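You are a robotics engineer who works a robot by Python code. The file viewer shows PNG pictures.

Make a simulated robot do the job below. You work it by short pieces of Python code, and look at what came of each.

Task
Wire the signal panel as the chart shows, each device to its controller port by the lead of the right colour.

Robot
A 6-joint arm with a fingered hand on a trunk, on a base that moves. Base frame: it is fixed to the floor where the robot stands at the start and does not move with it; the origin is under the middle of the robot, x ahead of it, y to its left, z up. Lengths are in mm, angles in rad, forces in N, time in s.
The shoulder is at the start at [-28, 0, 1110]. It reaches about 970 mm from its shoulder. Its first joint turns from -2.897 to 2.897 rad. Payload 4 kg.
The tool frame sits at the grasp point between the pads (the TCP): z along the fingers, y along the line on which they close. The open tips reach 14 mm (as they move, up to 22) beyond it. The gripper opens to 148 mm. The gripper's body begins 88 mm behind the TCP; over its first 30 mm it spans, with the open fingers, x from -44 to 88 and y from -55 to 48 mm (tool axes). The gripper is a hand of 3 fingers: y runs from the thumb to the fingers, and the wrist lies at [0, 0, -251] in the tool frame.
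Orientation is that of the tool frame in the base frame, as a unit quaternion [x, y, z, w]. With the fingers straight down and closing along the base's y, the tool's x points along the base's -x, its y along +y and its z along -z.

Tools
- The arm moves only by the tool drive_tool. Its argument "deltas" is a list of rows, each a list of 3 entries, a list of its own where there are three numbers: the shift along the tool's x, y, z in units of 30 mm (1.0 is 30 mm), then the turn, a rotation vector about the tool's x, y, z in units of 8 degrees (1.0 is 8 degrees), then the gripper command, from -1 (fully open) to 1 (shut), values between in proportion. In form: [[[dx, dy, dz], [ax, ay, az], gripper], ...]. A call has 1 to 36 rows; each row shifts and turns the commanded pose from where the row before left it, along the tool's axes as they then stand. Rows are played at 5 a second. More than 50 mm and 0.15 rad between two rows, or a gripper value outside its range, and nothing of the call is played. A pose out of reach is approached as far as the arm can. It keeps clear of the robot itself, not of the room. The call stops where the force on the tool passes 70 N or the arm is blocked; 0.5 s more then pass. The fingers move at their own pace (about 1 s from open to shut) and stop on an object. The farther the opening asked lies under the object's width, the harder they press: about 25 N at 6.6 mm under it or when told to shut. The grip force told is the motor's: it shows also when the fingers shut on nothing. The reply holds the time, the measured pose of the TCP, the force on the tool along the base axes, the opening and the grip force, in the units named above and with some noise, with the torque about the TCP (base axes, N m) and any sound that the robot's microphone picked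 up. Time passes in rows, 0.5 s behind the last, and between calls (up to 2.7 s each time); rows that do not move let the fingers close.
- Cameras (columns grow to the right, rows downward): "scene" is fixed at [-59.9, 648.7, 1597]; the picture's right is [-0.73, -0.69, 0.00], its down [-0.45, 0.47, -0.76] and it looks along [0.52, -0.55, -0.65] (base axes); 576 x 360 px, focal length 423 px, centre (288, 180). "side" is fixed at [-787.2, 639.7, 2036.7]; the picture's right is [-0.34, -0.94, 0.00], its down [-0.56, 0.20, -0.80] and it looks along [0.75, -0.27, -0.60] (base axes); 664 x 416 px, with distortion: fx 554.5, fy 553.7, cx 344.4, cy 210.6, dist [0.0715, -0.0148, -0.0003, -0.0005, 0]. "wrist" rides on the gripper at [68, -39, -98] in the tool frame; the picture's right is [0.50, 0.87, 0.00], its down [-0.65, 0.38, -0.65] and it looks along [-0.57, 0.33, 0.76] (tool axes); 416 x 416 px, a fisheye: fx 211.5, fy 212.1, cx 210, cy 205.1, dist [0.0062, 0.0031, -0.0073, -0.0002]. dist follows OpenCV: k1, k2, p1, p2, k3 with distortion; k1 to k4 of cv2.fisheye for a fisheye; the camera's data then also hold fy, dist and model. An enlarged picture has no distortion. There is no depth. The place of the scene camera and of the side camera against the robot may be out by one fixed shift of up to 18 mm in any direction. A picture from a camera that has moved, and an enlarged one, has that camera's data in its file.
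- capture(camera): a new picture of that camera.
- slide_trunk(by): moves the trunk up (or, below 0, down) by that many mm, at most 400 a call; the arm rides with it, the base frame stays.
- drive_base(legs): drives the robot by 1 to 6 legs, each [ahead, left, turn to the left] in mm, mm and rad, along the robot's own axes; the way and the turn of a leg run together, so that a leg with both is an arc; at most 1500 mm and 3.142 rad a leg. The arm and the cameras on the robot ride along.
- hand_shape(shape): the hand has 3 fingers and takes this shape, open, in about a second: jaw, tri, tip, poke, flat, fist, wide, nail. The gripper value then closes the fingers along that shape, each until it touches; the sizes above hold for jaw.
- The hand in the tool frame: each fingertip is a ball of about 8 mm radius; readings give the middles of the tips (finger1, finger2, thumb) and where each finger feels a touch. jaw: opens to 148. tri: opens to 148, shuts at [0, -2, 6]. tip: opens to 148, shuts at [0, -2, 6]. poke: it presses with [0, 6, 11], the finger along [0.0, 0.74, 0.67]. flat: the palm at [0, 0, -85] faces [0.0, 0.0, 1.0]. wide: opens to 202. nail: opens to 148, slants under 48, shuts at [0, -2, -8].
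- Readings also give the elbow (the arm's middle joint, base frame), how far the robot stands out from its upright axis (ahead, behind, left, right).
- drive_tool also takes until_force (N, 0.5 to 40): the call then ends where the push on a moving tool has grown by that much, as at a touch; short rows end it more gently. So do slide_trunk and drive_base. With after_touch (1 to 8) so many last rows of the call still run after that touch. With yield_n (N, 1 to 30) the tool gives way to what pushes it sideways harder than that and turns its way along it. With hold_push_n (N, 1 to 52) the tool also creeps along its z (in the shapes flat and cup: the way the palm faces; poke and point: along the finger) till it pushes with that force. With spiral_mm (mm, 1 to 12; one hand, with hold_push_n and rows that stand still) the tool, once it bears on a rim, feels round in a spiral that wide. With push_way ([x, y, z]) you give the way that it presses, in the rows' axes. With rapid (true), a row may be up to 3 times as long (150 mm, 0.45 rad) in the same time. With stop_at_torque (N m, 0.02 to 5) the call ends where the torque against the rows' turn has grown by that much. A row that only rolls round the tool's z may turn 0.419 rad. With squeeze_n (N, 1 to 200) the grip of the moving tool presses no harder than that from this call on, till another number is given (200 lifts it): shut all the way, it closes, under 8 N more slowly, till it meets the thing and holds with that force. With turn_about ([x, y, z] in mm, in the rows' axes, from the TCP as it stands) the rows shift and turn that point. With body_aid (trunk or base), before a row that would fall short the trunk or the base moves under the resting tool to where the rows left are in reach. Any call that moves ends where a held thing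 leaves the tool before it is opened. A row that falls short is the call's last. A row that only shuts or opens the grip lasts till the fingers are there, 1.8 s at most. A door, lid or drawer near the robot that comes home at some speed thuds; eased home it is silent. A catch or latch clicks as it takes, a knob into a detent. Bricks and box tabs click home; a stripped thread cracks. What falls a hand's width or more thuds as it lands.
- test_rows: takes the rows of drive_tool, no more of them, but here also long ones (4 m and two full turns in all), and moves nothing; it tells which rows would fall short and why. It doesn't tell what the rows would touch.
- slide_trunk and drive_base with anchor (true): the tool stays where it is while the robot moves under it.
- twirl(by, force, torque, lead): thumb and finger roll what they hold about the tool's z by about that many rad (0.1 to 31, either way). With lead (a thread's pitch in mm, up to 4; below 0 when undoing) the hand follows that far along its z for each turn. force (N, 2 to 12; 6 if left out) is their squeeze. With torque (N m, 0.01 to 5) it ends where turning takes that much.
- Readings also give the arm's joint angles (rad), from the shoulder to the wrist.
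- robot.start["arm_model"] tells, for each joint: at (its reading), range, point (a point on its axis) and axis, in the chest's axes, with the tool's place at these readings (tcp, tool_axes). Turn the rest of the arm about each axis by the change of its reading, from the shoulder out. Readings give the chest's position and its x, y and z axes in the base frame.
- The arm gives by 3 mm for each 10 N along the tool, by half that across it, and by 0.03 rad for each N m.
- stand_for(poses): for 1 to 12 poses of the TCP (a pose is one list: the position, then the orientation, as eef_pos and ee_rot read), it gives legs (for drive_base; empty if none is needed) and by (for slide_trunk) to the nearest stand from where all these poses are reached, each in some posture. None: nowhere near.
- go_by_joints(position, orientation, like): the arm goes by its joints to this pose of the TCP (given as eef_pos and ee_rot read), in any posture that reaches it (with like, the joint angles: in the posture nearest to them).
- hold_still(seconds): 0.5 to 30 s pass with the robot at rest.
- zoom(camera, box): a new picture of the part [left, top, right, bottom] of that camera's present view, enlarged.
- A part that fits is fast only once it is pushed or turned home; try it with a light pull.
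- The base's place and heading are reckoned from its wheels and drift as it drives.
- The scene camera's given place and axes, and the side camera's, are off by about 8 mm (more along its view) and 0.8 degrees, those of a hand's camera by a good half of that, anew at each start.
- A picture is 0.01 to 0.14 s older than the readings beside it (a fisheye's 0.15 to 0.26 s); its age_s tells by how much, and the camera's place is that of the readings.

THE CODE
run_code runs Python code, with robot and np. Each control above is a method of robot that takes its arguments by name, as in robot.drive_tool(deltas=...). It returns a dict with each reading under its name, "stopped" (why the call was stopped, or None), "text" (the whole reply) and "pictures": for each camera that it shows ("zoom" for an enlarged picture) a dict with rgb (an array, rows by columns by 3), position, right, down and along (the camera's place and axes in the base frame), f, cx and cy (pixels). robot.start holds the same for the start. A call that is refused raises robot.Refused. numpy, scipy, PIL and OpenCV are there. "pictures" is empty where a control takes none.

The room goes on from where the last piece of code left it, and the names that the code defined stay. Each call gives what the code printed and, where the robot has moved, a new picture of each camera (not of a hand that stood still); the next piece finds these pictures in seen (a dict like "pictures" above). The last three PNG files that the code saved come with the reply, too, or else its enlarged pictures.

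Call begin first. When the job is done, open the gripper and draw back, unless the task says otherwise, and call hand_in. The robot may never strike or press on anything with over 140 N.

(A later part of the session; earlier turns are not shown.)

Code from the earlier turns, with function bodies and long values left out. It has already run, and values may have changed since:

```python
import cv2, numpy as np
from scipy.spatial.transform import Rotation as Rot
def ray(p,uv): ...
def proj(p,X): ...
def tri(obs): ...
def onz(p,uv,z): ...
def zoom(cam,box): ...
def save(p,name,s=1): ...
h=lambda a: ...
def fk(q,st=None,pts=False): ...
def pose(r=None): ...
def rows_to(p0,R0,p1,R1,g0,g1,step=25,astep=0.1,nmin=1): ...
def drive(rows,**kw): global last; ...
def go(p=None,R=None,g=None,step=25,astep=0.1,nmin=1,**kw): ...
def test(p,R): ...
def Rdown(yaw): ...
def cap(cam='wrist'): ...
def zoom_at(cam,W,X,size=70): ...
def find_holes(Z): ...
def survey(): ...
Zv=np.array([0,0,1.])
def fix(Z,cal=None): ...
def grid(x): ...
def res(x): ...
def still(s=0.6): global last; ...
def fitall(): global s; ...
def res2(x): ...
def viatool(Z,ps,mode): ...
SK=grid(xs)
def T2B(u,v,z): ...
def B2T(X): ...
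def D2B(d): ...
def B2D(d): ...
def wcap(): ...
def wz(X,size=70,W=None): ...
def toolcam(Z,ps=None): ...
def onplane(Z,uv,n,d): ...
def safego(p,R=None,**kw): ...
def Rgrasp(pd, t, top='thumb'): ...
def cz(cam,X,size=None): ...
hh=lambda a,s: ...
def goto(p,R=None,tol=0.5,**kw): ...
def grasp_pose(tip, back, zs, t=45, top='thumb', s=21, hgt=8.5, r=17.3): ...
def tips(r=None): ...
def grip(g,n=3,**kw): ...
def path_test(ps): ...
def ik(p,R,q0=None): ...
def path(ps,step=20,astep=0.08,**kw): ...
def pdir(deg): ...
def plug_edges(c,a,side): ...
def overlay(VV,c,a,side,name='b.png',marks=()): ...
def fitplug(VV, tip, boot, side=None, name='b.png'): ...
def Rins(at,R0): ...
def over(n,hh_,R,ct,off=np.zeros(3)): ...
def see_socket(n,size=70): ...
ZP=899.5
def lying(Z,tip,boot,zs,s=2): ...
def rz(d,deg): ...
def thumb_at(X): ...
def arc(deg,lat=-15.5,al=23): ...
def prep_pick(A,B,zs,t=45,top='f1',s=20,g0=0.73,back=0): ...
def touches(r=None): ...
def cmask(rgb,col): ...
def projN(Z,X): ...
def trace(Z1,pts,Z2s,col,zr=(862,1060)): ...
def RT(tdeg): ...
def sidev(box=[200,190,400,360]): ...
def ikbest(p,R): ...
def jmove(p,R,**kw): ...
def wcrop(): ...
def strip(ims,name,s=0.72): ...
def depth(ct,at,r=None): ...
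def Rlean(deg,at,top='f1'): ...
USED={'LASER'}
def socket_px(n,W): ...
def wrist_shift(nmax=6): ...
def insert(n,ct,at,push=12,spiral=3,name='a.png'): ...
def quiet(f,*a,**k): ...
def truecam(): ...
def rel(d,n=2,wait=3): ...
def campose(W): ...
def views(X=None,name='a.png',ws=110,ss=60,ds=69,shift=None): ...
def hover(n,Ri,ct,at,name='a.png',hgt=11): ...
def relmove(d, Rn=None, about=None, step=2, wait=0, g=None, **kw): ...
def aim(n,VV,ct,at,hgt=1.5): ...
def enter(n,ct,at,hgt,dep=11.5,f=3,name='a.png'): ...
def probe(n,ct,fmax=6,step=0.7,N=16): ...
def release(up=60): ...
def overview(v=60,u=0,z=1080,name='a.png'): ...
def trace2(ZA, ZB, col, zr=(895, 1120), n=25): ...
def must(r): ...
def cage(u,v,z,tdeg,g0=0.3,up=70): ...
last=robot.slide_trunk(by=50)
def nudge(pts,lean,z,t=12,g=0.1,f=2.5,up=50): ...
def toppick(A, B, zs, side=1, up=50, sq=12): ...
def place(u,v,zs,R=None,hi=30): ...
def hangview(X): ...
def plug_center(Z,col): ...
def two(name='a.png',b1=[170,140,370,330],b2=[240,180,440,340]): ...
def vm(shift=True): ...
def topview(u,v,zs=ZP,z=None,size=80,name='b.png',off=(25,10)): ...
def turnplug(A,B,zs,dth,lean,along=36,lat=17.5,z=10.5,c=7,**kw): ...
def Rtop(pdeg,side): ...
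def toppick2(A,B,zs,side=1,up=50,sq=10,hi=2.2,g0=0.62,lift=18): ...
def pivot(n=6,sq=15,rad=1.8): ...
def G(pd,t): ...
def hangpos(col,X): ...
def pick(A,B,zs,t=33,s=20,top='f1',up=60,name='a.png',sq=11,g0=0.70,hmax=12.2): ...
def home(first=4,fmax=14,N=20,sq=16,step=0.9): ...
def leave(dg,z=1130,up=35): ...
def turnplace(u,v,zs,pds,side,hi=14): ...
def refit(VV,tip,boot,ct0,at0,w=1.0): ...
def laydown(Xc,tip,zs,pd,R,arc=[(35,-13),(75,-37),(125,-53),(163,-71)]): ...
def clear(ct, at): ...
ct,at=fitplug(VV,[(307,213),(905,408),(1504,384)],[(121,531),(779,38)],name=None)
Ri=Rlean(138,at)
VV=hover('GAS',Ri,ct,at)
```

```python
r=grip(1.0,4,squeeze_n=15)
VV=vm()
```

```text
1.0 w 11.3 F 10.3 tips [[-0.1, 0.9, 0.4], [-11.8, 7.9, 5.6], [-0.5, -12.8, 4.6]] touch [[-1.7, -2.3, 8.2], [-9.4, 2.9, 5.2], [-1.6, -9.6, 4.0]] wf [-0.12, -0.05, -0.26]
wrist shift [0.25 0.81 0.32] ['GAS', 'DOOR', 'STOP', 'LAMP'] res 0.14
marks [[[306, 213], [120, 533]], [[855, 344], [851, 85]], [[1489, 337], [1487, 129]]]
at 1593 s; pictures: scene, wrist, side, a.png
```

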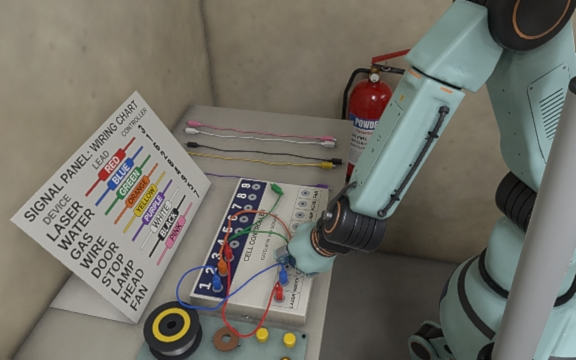

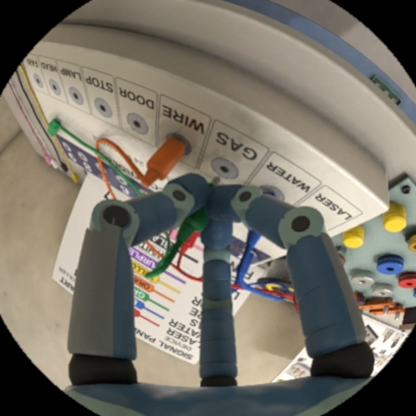

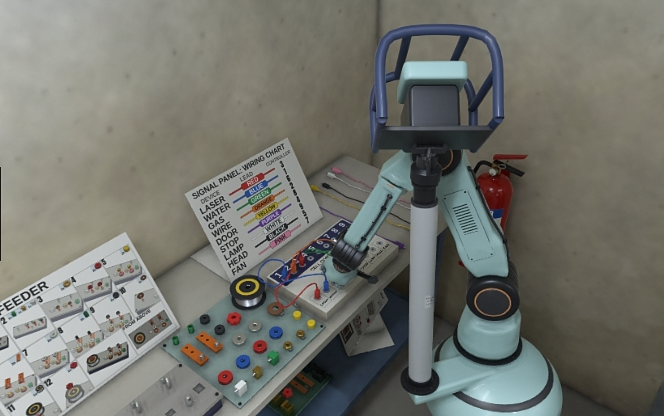

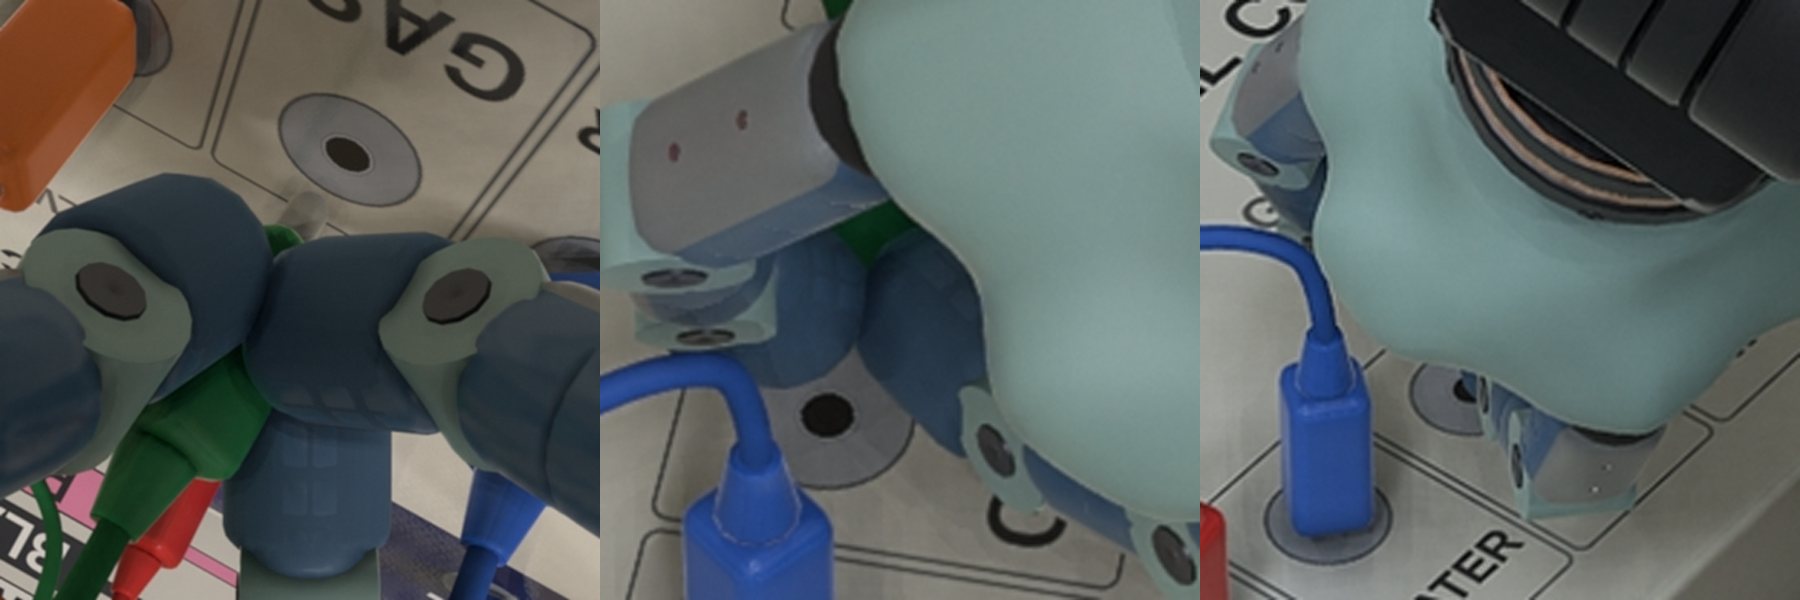

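```python
ct,at=refit(VV,[(308,211)],[(115,527)],ct,at)
hg=aim('GAS',VV,ct,at)
VV=enter('GAS',ct,at,hg)
```

```text
tip(tool) [ 1.14  1.09 28.03] axis [0.49 0.24 0.83] alpha 33.5 | tip(table) [-65.96  75.85 912.46] axis [-0.02  0.02 -1.  ] res 0.0
wrist shift [-0.21  1.4  -1.08] ['GAS', 'DOOR', 'STOP'] res 0.34
tip-socket [-0.04  0.41  3.42]
STOPPED: stopped in row 8: the force on the tool changed by as much as was asked; the commanded pose now lies on the row's line, as far along as the tool got
wrist shift [-0.58  0.15 -1.57] ['DOOR', 'STOP'] res 0.04
tip-socket [ 0.62 -0.04 -0.43] force [-1.03  0.62 -0.16] None None 10.2 [[-4.6, 1.5, 8.9], [-9.1, 4.3, 6.3], [-2.2, -7.8, 4.6]]
at 1598 s; pictures: scene, wrist, side, a.png
```

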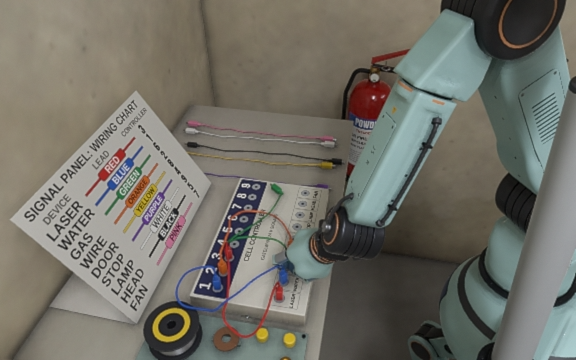

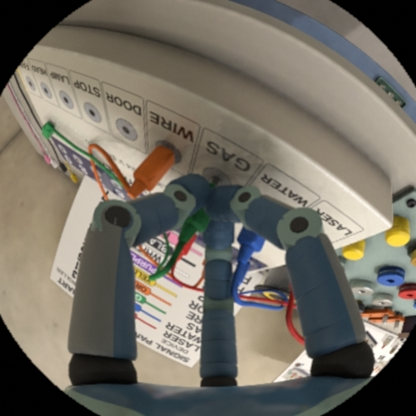

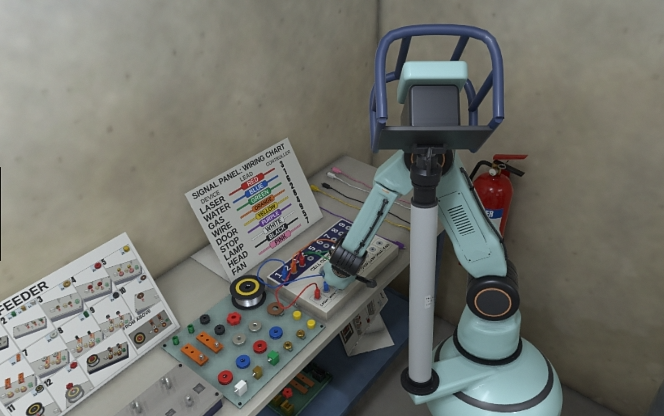

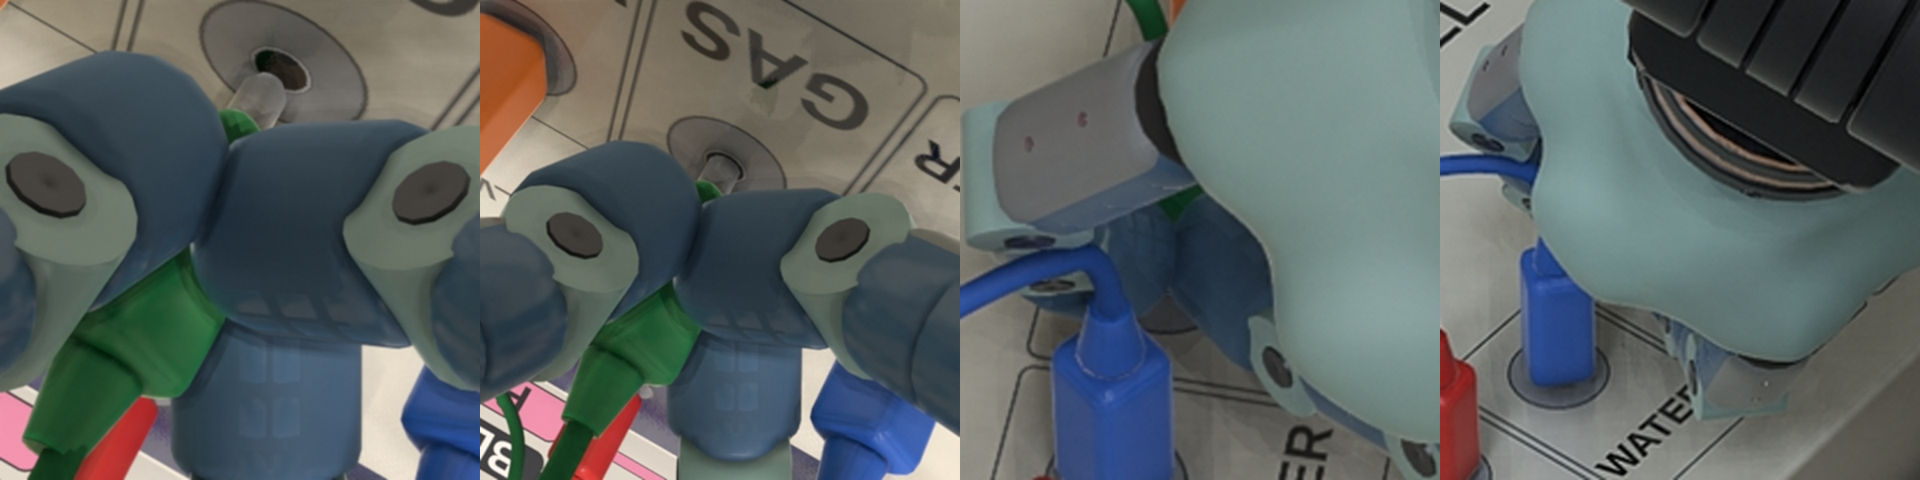

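```python
hd=home(sq=16,fmax=15)
```

```text
first -1.6 [-1.97  2.53  4.99] None 16.2 [[-3.9, 1.1, 8.7], [-8.8, 5.0, 4.8], [-2.3, -7.6, 4.8]]
0 -2.4 [-3.22  2.42  6.11] None 15.5 [[-4.3, 1.3, 9.0], [-9.2, 5.4, 5.2], [-1.5, -8.1, 4.9]]
1 -2.9 [-3.05  1.92  7.45] None 16.3 [[-3.9, 0.3, 9.0], [-8.9, 4.9, 5.0], [-1.8, -7.5, 5.2]]
2 -2.1 [-3.88  3.44  9.11] None 16.3 [[-4.1, 1.5, 8.9], [-9.6, 4.9, 4.6], [-1.7, -7.2, 5.2]]
3 -2.1 [-3.63  3.29  9.47] None 16.2 [[-3.5, 0.5, 8.3], [-9.1, 5.1, 4.3], [-1.7, -8.6, 5.3]]
4 -3.6 [-3.24  3.64 10.44] None 15.6 [[-4.7, -0.9, 9.5], [-8.5, 5.1, 5.2], [-1.9, -8.1, 5.4]]
5 -4.0 [-4.4   3.39 12.35] None 16.2 [[-5.0, 0.7, 9.6], [-8.8, 5.7, 5.2], [-2.0, -8.9, 4.4]]
6 -4.3 [-4.71  3.56 14.09] None 16.2 [[-4.1, -0.3, 9.3], [-9.2, 5.5, 4.5], [-2.1, -7.6, 5.3]]
7 -5.5 [-5.89  3.7  16.09] None 16.0 [[-4.0, -0.8, 8.5], [-8.8, 4.2, 4.7], [-2.0, -7.9, 4.2]]
at 1605 s; pictures: scene, wrist, side, a.png
```

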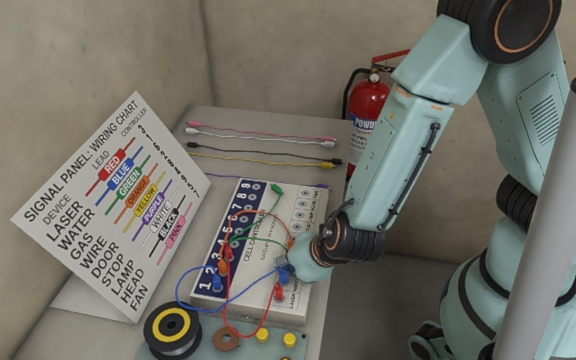

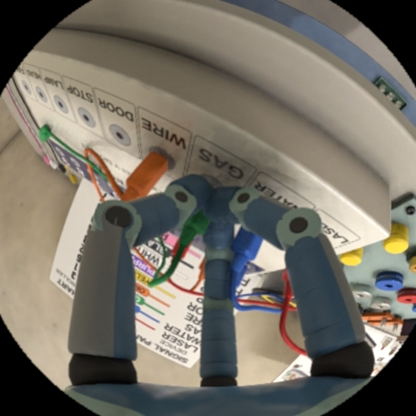

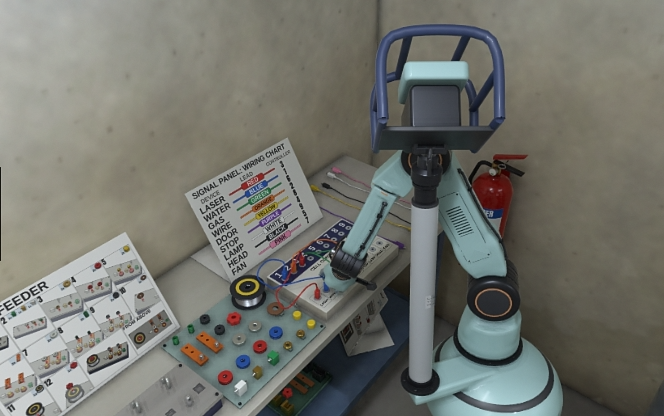

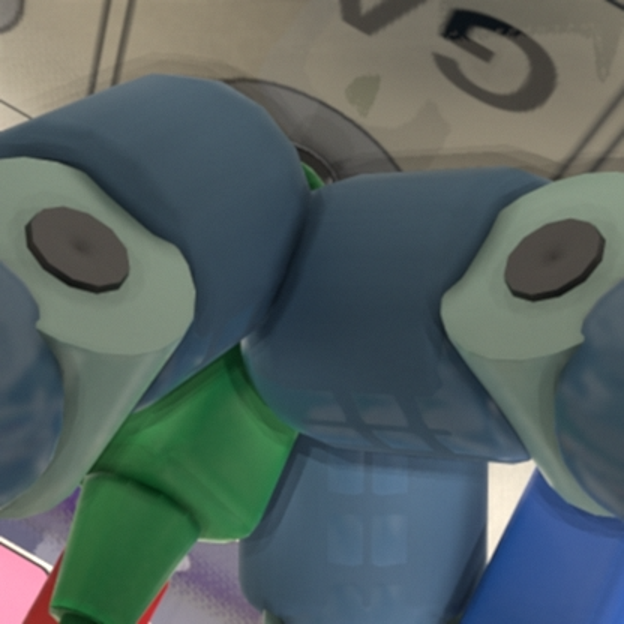

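```python
for i in range(3):
    F=np.array(last['mean force']); d=F*[1,1,0]; n=np.linalg.norm(d)
    if n<2: break
    r=relmove(d/n*0.9,wait=3); print(B2D(np.array(r['mean force'])),r.get('heard'),r['moment'],round(r['eef_pos'][2],1),r.get('touch'))
    if r.get('heard'): break
save(wcrop(),'a.png',1.5)
```

```text
[-3.4   3.25 15.2 ] None [0.02, -0.04, -0.01] 917.9 [[-4.1, -0.2, 8.8], [-8.9, 3.8, 5.2], [-2.3, -7.2, 5.6]]
[-2.68  1.62 14.23] None [0.03, -0.05, -0.03] 917.7 [[-3.5, -1.5, 8.0], [-8.9, 4.3, 4.4], [-1.8, -8.3, 5.1]]
[-1.14  1.45 14.13] None [0.04, -0.08, -0.02] 918.4 [[-4.0, -1.0, 8.0], [-9.0, 4.6, 5.0], [-1.6, -7.5, 5.2]]
at 1607 s; pictures: scene, wrist, side, a.png
```

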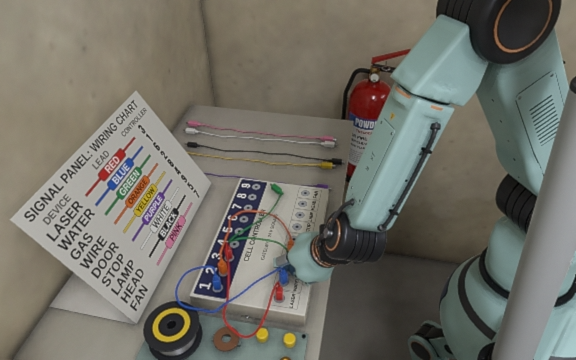

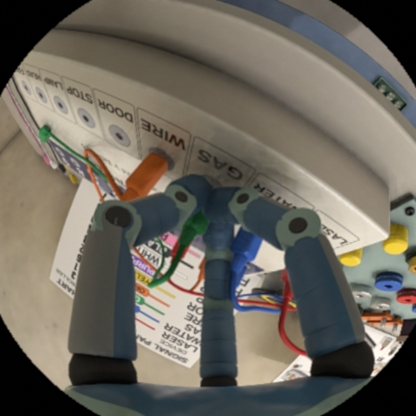

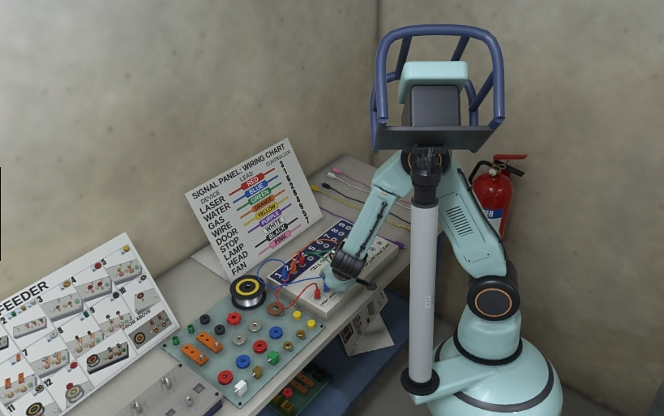

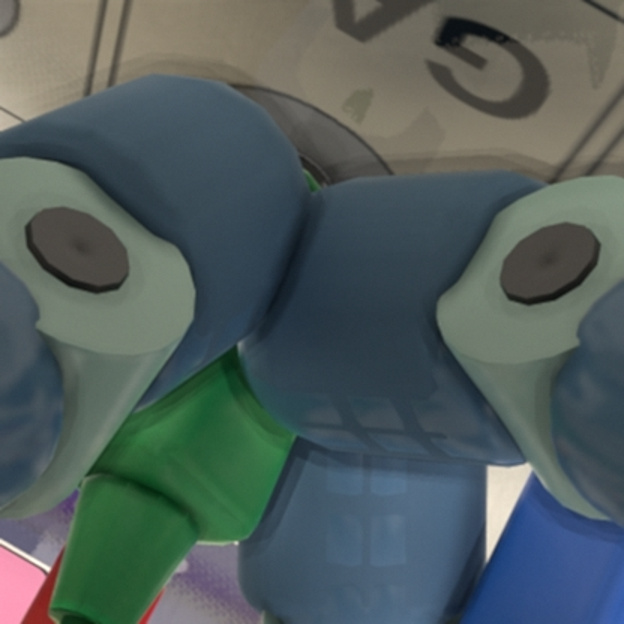

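```python
def upright(dg,deg,about=np.array([-5.,-2,5])):
    ax=np.cross(Zv,pdir(dg)); dR=Rot.from_rotvec(-ax*np.deg2rad(deg)).as_matrix()
    t0=np.rad2deg(np.arccos(-pose()[1][2,2]))
    r=relmove(np.zeros(3),dR,about,wait=3)
    print('tilt',round(t0,1),round(np.rad2deg(np.arccos(-pose()[1][2,2])),1),B2D(np.array(r['mean force'])),r.get('heard'),r['moment'],round(r['eef_pos'][2],1),r.get('touch')); return r
for i in range(2):
    r=upright(138,2)
    if r.get('heard'): break
for i in range(4):
    if r.get('heard') or r['mean force'][2]>16: break
    r=relmove(-Zv*0.8,wait=3); print(B2D(np.array(r['mean force'])),r.get('heard'),r['moment'],round(r['eef_pos'][2],1),r.get('touch'))
save(wcrop(),'a.png',1.5)
```

```text
tilt 33.7 31.8 [-1.43  1.07 12.46] None [0.06, -0.07, 0.0] 918.5 [[-4.5, -1.2, 8.0], [-8.5, 4.3, 5.1], [-2.4, -8.6, 4.7]]
tilt 31.8 30.0 [-2.07  0.37 11.64] None [0.03, -0.11, 0.0] 918.8 [[-5.0, -0.6, 7.2], [-8.8, 4.2, 5.6], [-2.4, -8.7, 5.1]]
[-1.58 -0.01 12.83] None [-0.01, -0.11, -0.03] 918.3 [[-4.9, -0.9, 6.8], [-9.2, 4.1, 5.3], [-2.0, -8.0, 5.4]]
[-2.92 -0.01  4.68] None [0.06, 0.05, -0.03] 912.1 [None, [-18.1, 22.6, -17.6], [-2.8, -7.7, 6.3]]
[-2.72 -0.38  5.46] None [0.04, 0.02, -0.05] 911.9 [None, [-17.4, 21.8, -17.8], None]
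[-2.55  1.11  8.66] None [0.1, 0.03, -0.02] 911.7 [None, [-19.3, 21.6, -16.8], None]
at 1614 s; pictures: scene, wrist, side, a.png
```

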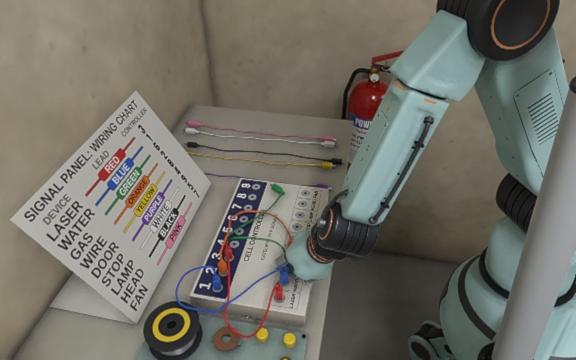

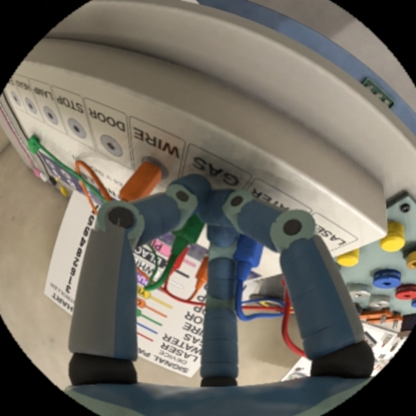

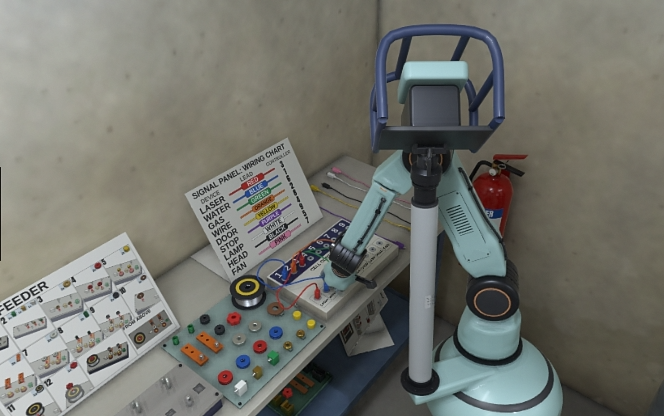

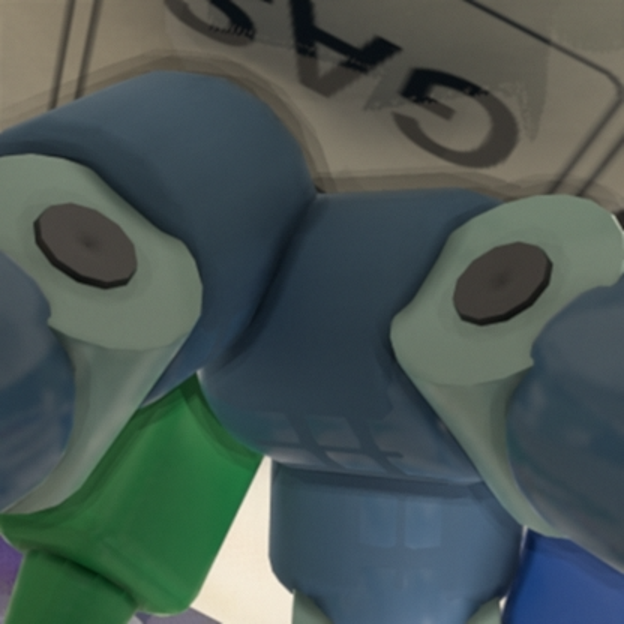

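```python
print(last['fingertips'],last['grasp_force'],last['grip_width'],tips()-[0,0,ZP],touches())
VV=views(SK['GAS']+Zv*20,None,ws=150,shift=wrist_shift())
ims=[]
for Z in VV:
    im=Z['rgb'].copy()
    for Xm,c in ((SK['GAS'],(255,255,0)),(SK['GAS']+Zv*30,(255,0,255)),(SK['GAS']+Zv*40,(255,0,255))):
        cv2.drawMarker(im,tuple(np.round(proj(Z,Xm)).astype(int).tolist()),c,cv2.MARKER_CROSS,11,1)
    ims.append(im)
save(np.hstack(ims),'a.png')
```

```text
[[-2.9, -2.3, -0.1], [-7.1, 8.6, 5.6], [-0.4, -12.4, 5.1]] 8.6 6.7 [[-72.47  84.39  14.07]
 [-63.72  92.36   8.69]
 [-75.24  73.65  10.57]] [None, array([-58.4, 109.7, 930.4]), None]
wrist shift [-0.32 -0.27 -1.74] ['DOOR', 'STOP'] res 0.05
at 1614 s; pictures: a.png
```

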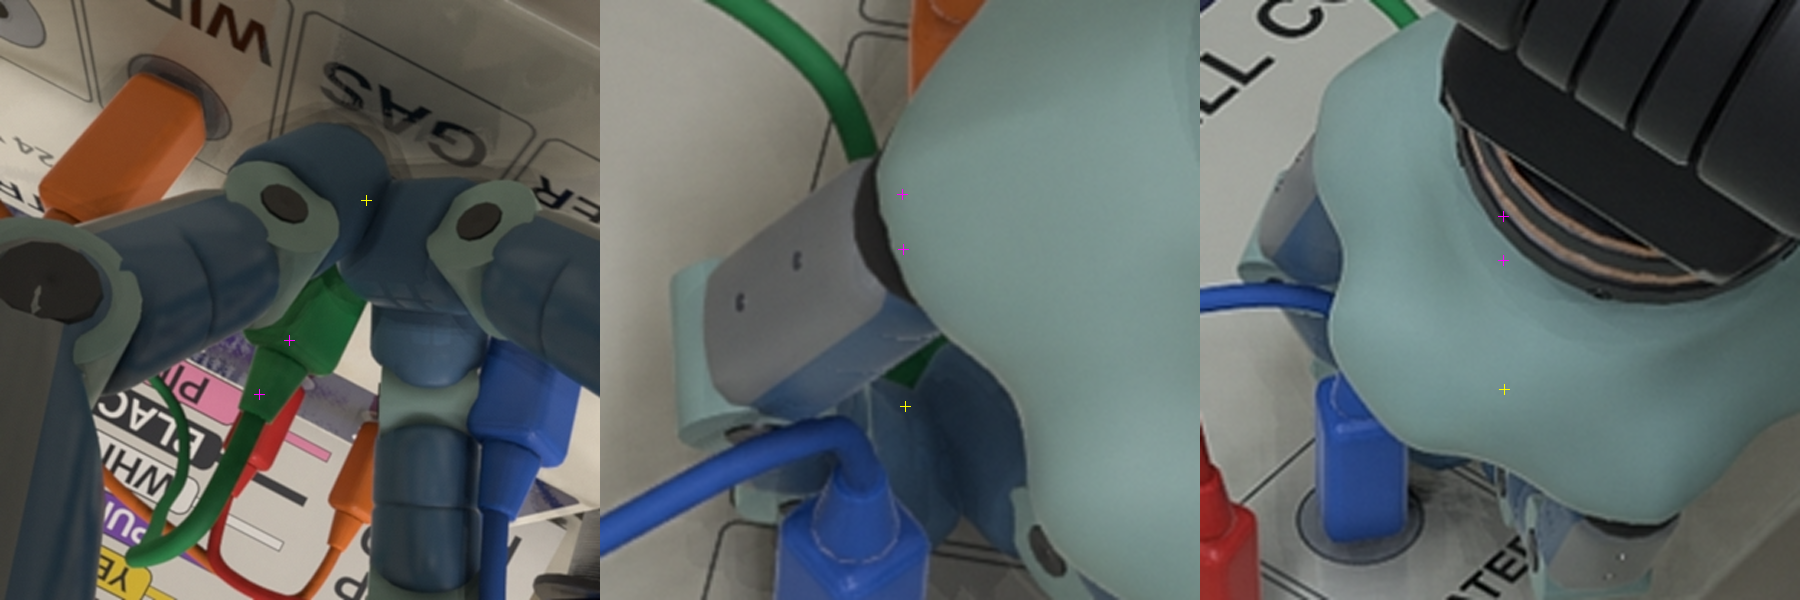

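```python
r=relmove(Zv*5+pdir(138)*1.0,step=1.5,wait=2); print(r['mean force'],r.get('touch'))
r=relmove(Zv*5,step=1.2,g=0.68,wait=2); print(r['mean force'],r.get('touch'),r.get('heard'))
r=relmove(Zv*25,step=4,g=0.62,until_force=2.5); print(r.get('touch'),r.get('heard'))
r=must(path([(T2B(-66,78,965),G(128,-10)),(T2B(-63,76.4,965),G(120,0))],step=5,until_force=2.5)); still(0.6)
sh=wrist_shift()
VV=views(SK['GAS']+Zv*25,None,ws=130,shift=sh)
def marked(VV,pts,name='a.png'):
    ims=[]
    for Z in VV:
        im=Z['rgb'].copy()
        for Xm in pts: cv2.drawMarker(im,tuple(np.round(proj(Z,Xm)).astype(int).tolist()),(255,0,255),cv2.MARKER_CROSS,11,1)
        ims.append(im)
    save(np.hstack(ims),name)
marked(VV,[SK['GAS']+Zv*z for z in (0,30,40)])
```

```text
[-1.8, -1.48, -1.34] [None, [-17.6, 21.7, -15.7], None]
[1.39, 0.09, 3.12] [[20.5, 10.0, 10.1], None, None] None
None None
wrist shift [-2.05  0.71 -0.59] ['DOOR', 'STOP', 'LAMP', '4', '5', '6'] res 0.15
at 1622 s; pictures: scene, wrist, side, a.png
```

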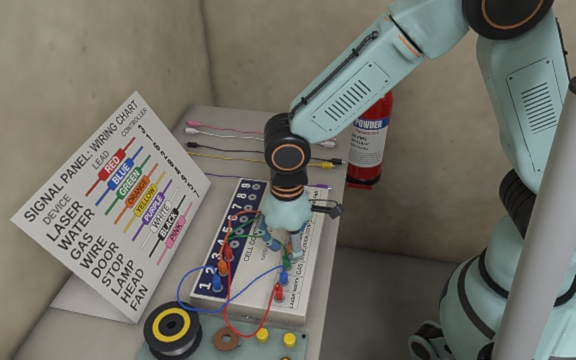

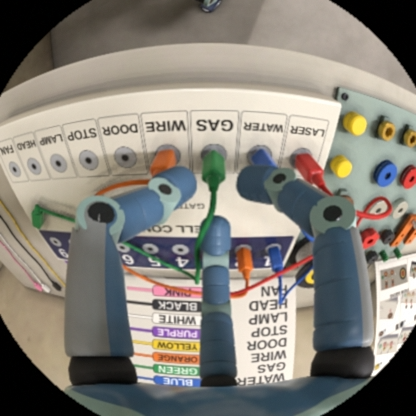

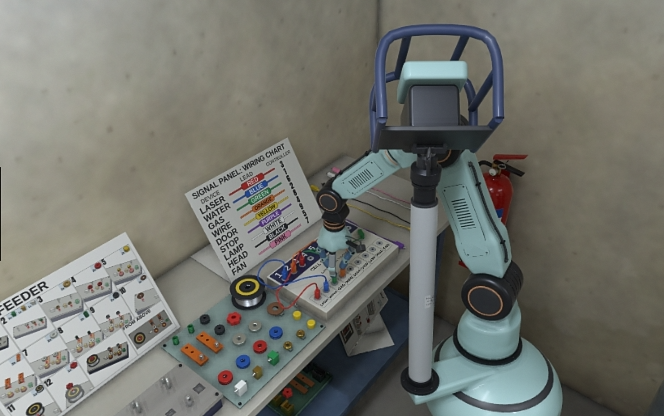

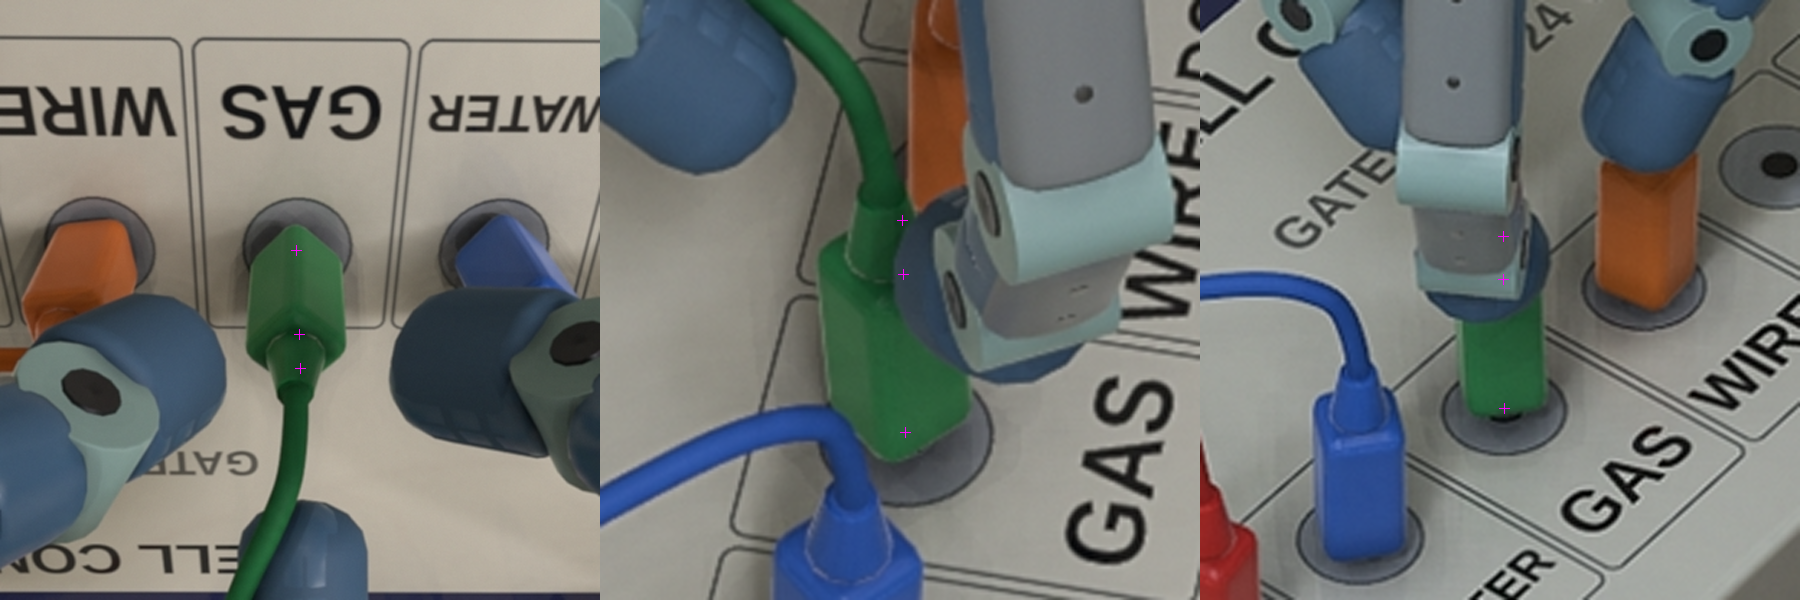

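```python
p,R=campose({**wcap()}); p=p+sh
d=T2B(-61.3,76.3,ZP+37.5)-p; print(B2D(d))
r=relmove(d*[1,1,0.3],step=3,g=0.68,wait=2)
r=must(relmove(d*[0,0,0.7],step=2,until_force=2)); print(tips()-[0,0,ZP],touches())
r=drive([[[0,0,0],[0,0,0],1.0]]*6,squeeze_n=6); print(r['grasp_force'],r['fingertips'],touches(),B2D(np.array(r['mean force'])))
r=grip(1.0,5,squeeze_n=18)
VV=views(SK['GAS']+Zv*25,None,ws=130,shift=wrist_shift()); marked(VV,[SK['GAS']+Zv*z for z in (0,30,40)])
```

```text
[  2.8   -0.19 -28.79]
[[-68.53  92.26  33.37]
 [-38.88  75.81  32.73]
 [-68.39  58.33  31.7 ]] []
4.7 [[13.1, 7.0, 6.7], [-13.5, 7.5, 5.6], [0.3, -12.6, 6.8]] [array([-60.9,  82.8, 930.3]), array([-49.5,  76.3, 931.9]), array([-61.4,  69. , 931.6])] [0.31 0.28 0.55]
1.0 w 11.3 F 12.2 tips [[10.4, 5.8, 5.7], [-12.5, 6.8, 6.0], [0.4, -11.6, 4.9]] touch [[6.1, 4.4, 6.4], [-8.5, 5.9, 6.0], [-0.3, -7.0, 5.9]] wf [-0.21, 0.1, 0.28]
wrist shift [-0.77 -0.82 -0.56] ['DOOR', 'STOP', 'LAMP', '4', '5', '8'] res 0.19
at 1629 s; pictures: scene, wrist, side, a.png
```

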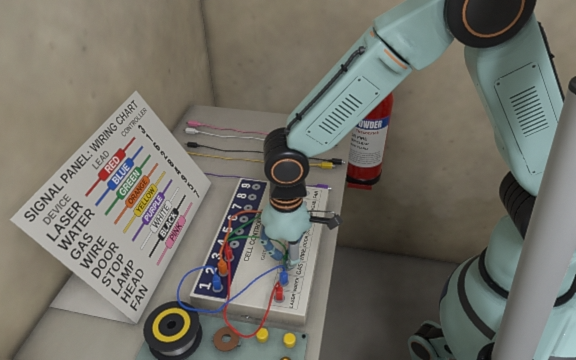

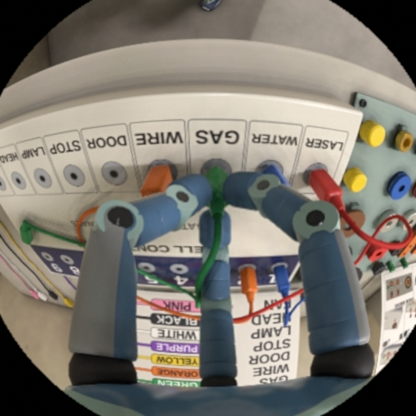

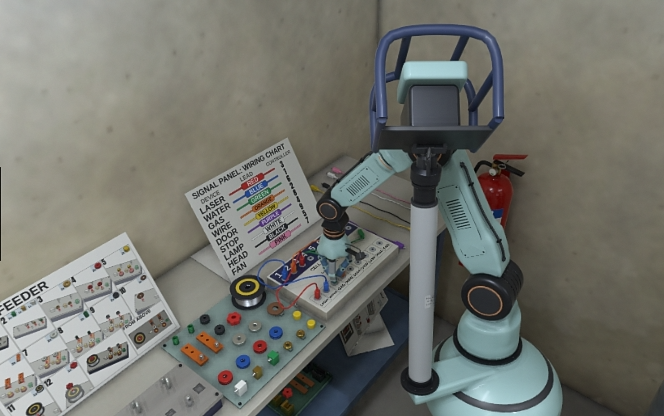

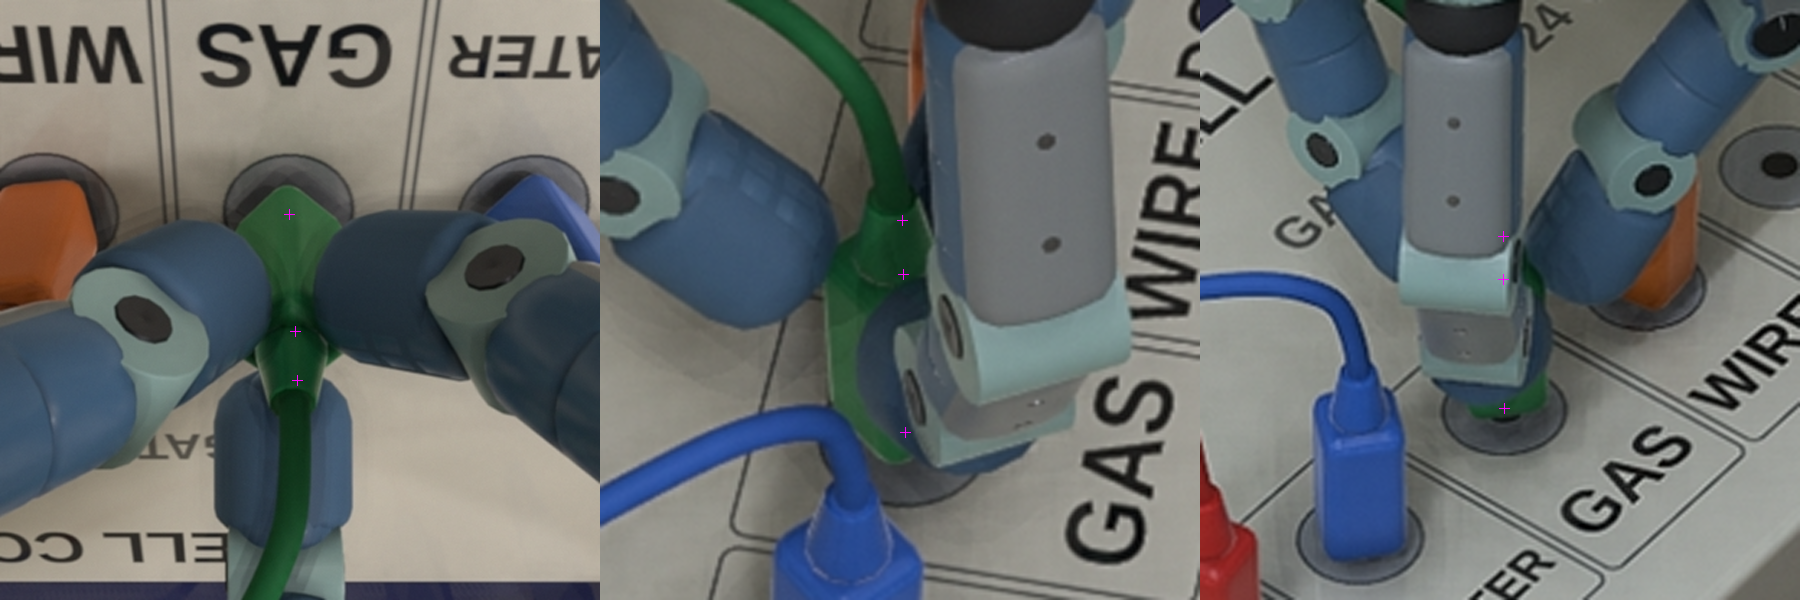

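```python
relmove(D2B([-1.0,0,0]),wait=1)
hd=home(first=3,sq=20,fmax=18)
```

```text
first -1.0 [ 0.47 -0.54  5.27] None 20.4 [[5.9, 4.5, 6.2], [-7.4, 5.7, 5.7], [-1.1, -6.1, 5.5]]
0 -1.2 [-0.2   0.5   7.45] None 20.4 [[6.5, 4.4, 6.1], [-7.7, 6.8, 4.8], [-1.2, -5.6, 5.2]]
1 -1.7 [ 0.18 -0.05  9.14] None 20.8 [[5.4, 4.9, 6.4], [-7.6, 7.5, 4.7], [-1.0, -5.4, 5.4]]
2 -2.6 [0.46 0.15 8.39] None 20.1 [[6.5, 5.1, 6.1], [-8.4, 6.8, 4.8], [-1.5, -6.0, 5.0]]
3 -1.9 [0.39 0.77 8.75] snap 20.2 [[5.4, 4.5, 5.3], [-8.3, 6.6, 5.3], [-1.4, -5.8, 4.7]]
at 1633 s; pictures: scene, wrist, side, a.png
```

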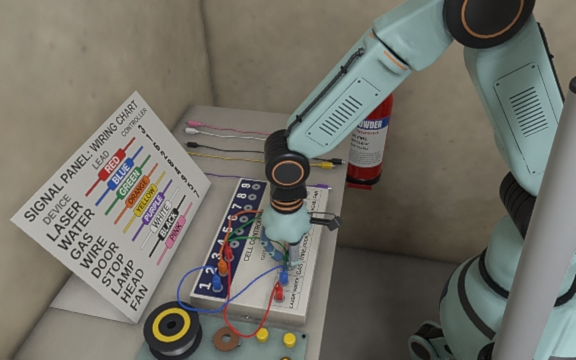

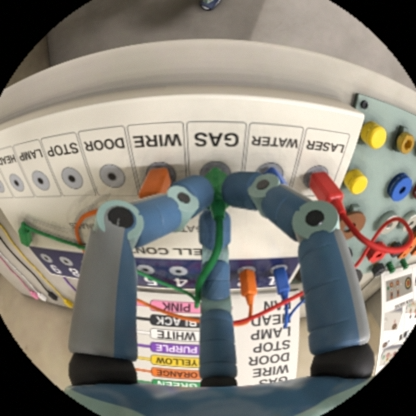

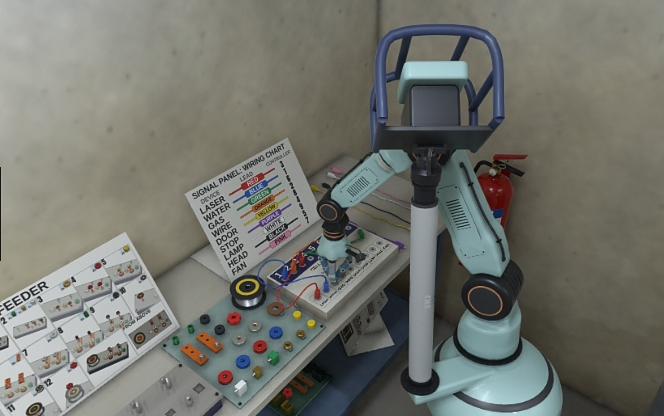

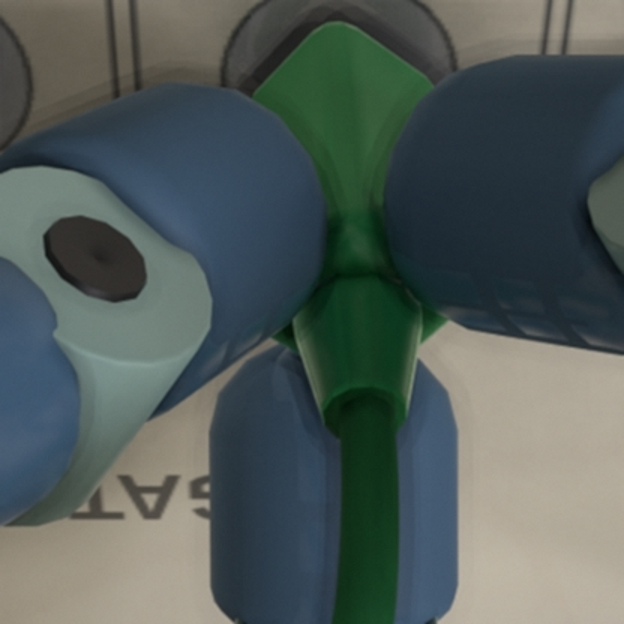

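```python
for i in range(3):
    r=relmove(-Zv*0.9,wait=3); print(B2D(np.array(r['mean force'])),r.get('heard'),round(r['eef_pos'][2],1))
USED.add('GAS')
r=relmove(Zv*5,step=1.5,wait=2); print(r['mean force'],r.get('heard'))
r=drive([[[0,0,0],[0,0,0],0.68]]*5); print(r.get('touch'),r.get('heard'))
r=relmove(Zv*30,step=4,g=0.6,until_force=2.5)
VV=views(SK['GAS']+Zv*25,None,ws=130,shift=wrist_shift()); marked(VV,[SK['GAS']+Zv*z for z in (0,30,40)],'c.png')
r=must(relmove(D2B([-15,10,130]),step=8,until_force=2.5))
OZ,OD=overview(v=-40,u=0,z=1100)
```

```text
[0.4  0.03 9.75] None 932.1
[ 0.01  0.05 10.08] None 932.1
[-0.57  0.14 12.47] None 931.8
[0.23, -0.13, 2.88] None
None None
wrist shift [-2.03  0.64 -0.99] ['DOOR', 'STOP', 'LAMP', '4', '5', '6'] res 0.21
at 1651 s; pictures: scene, wrist, side, c.png, a.png
```

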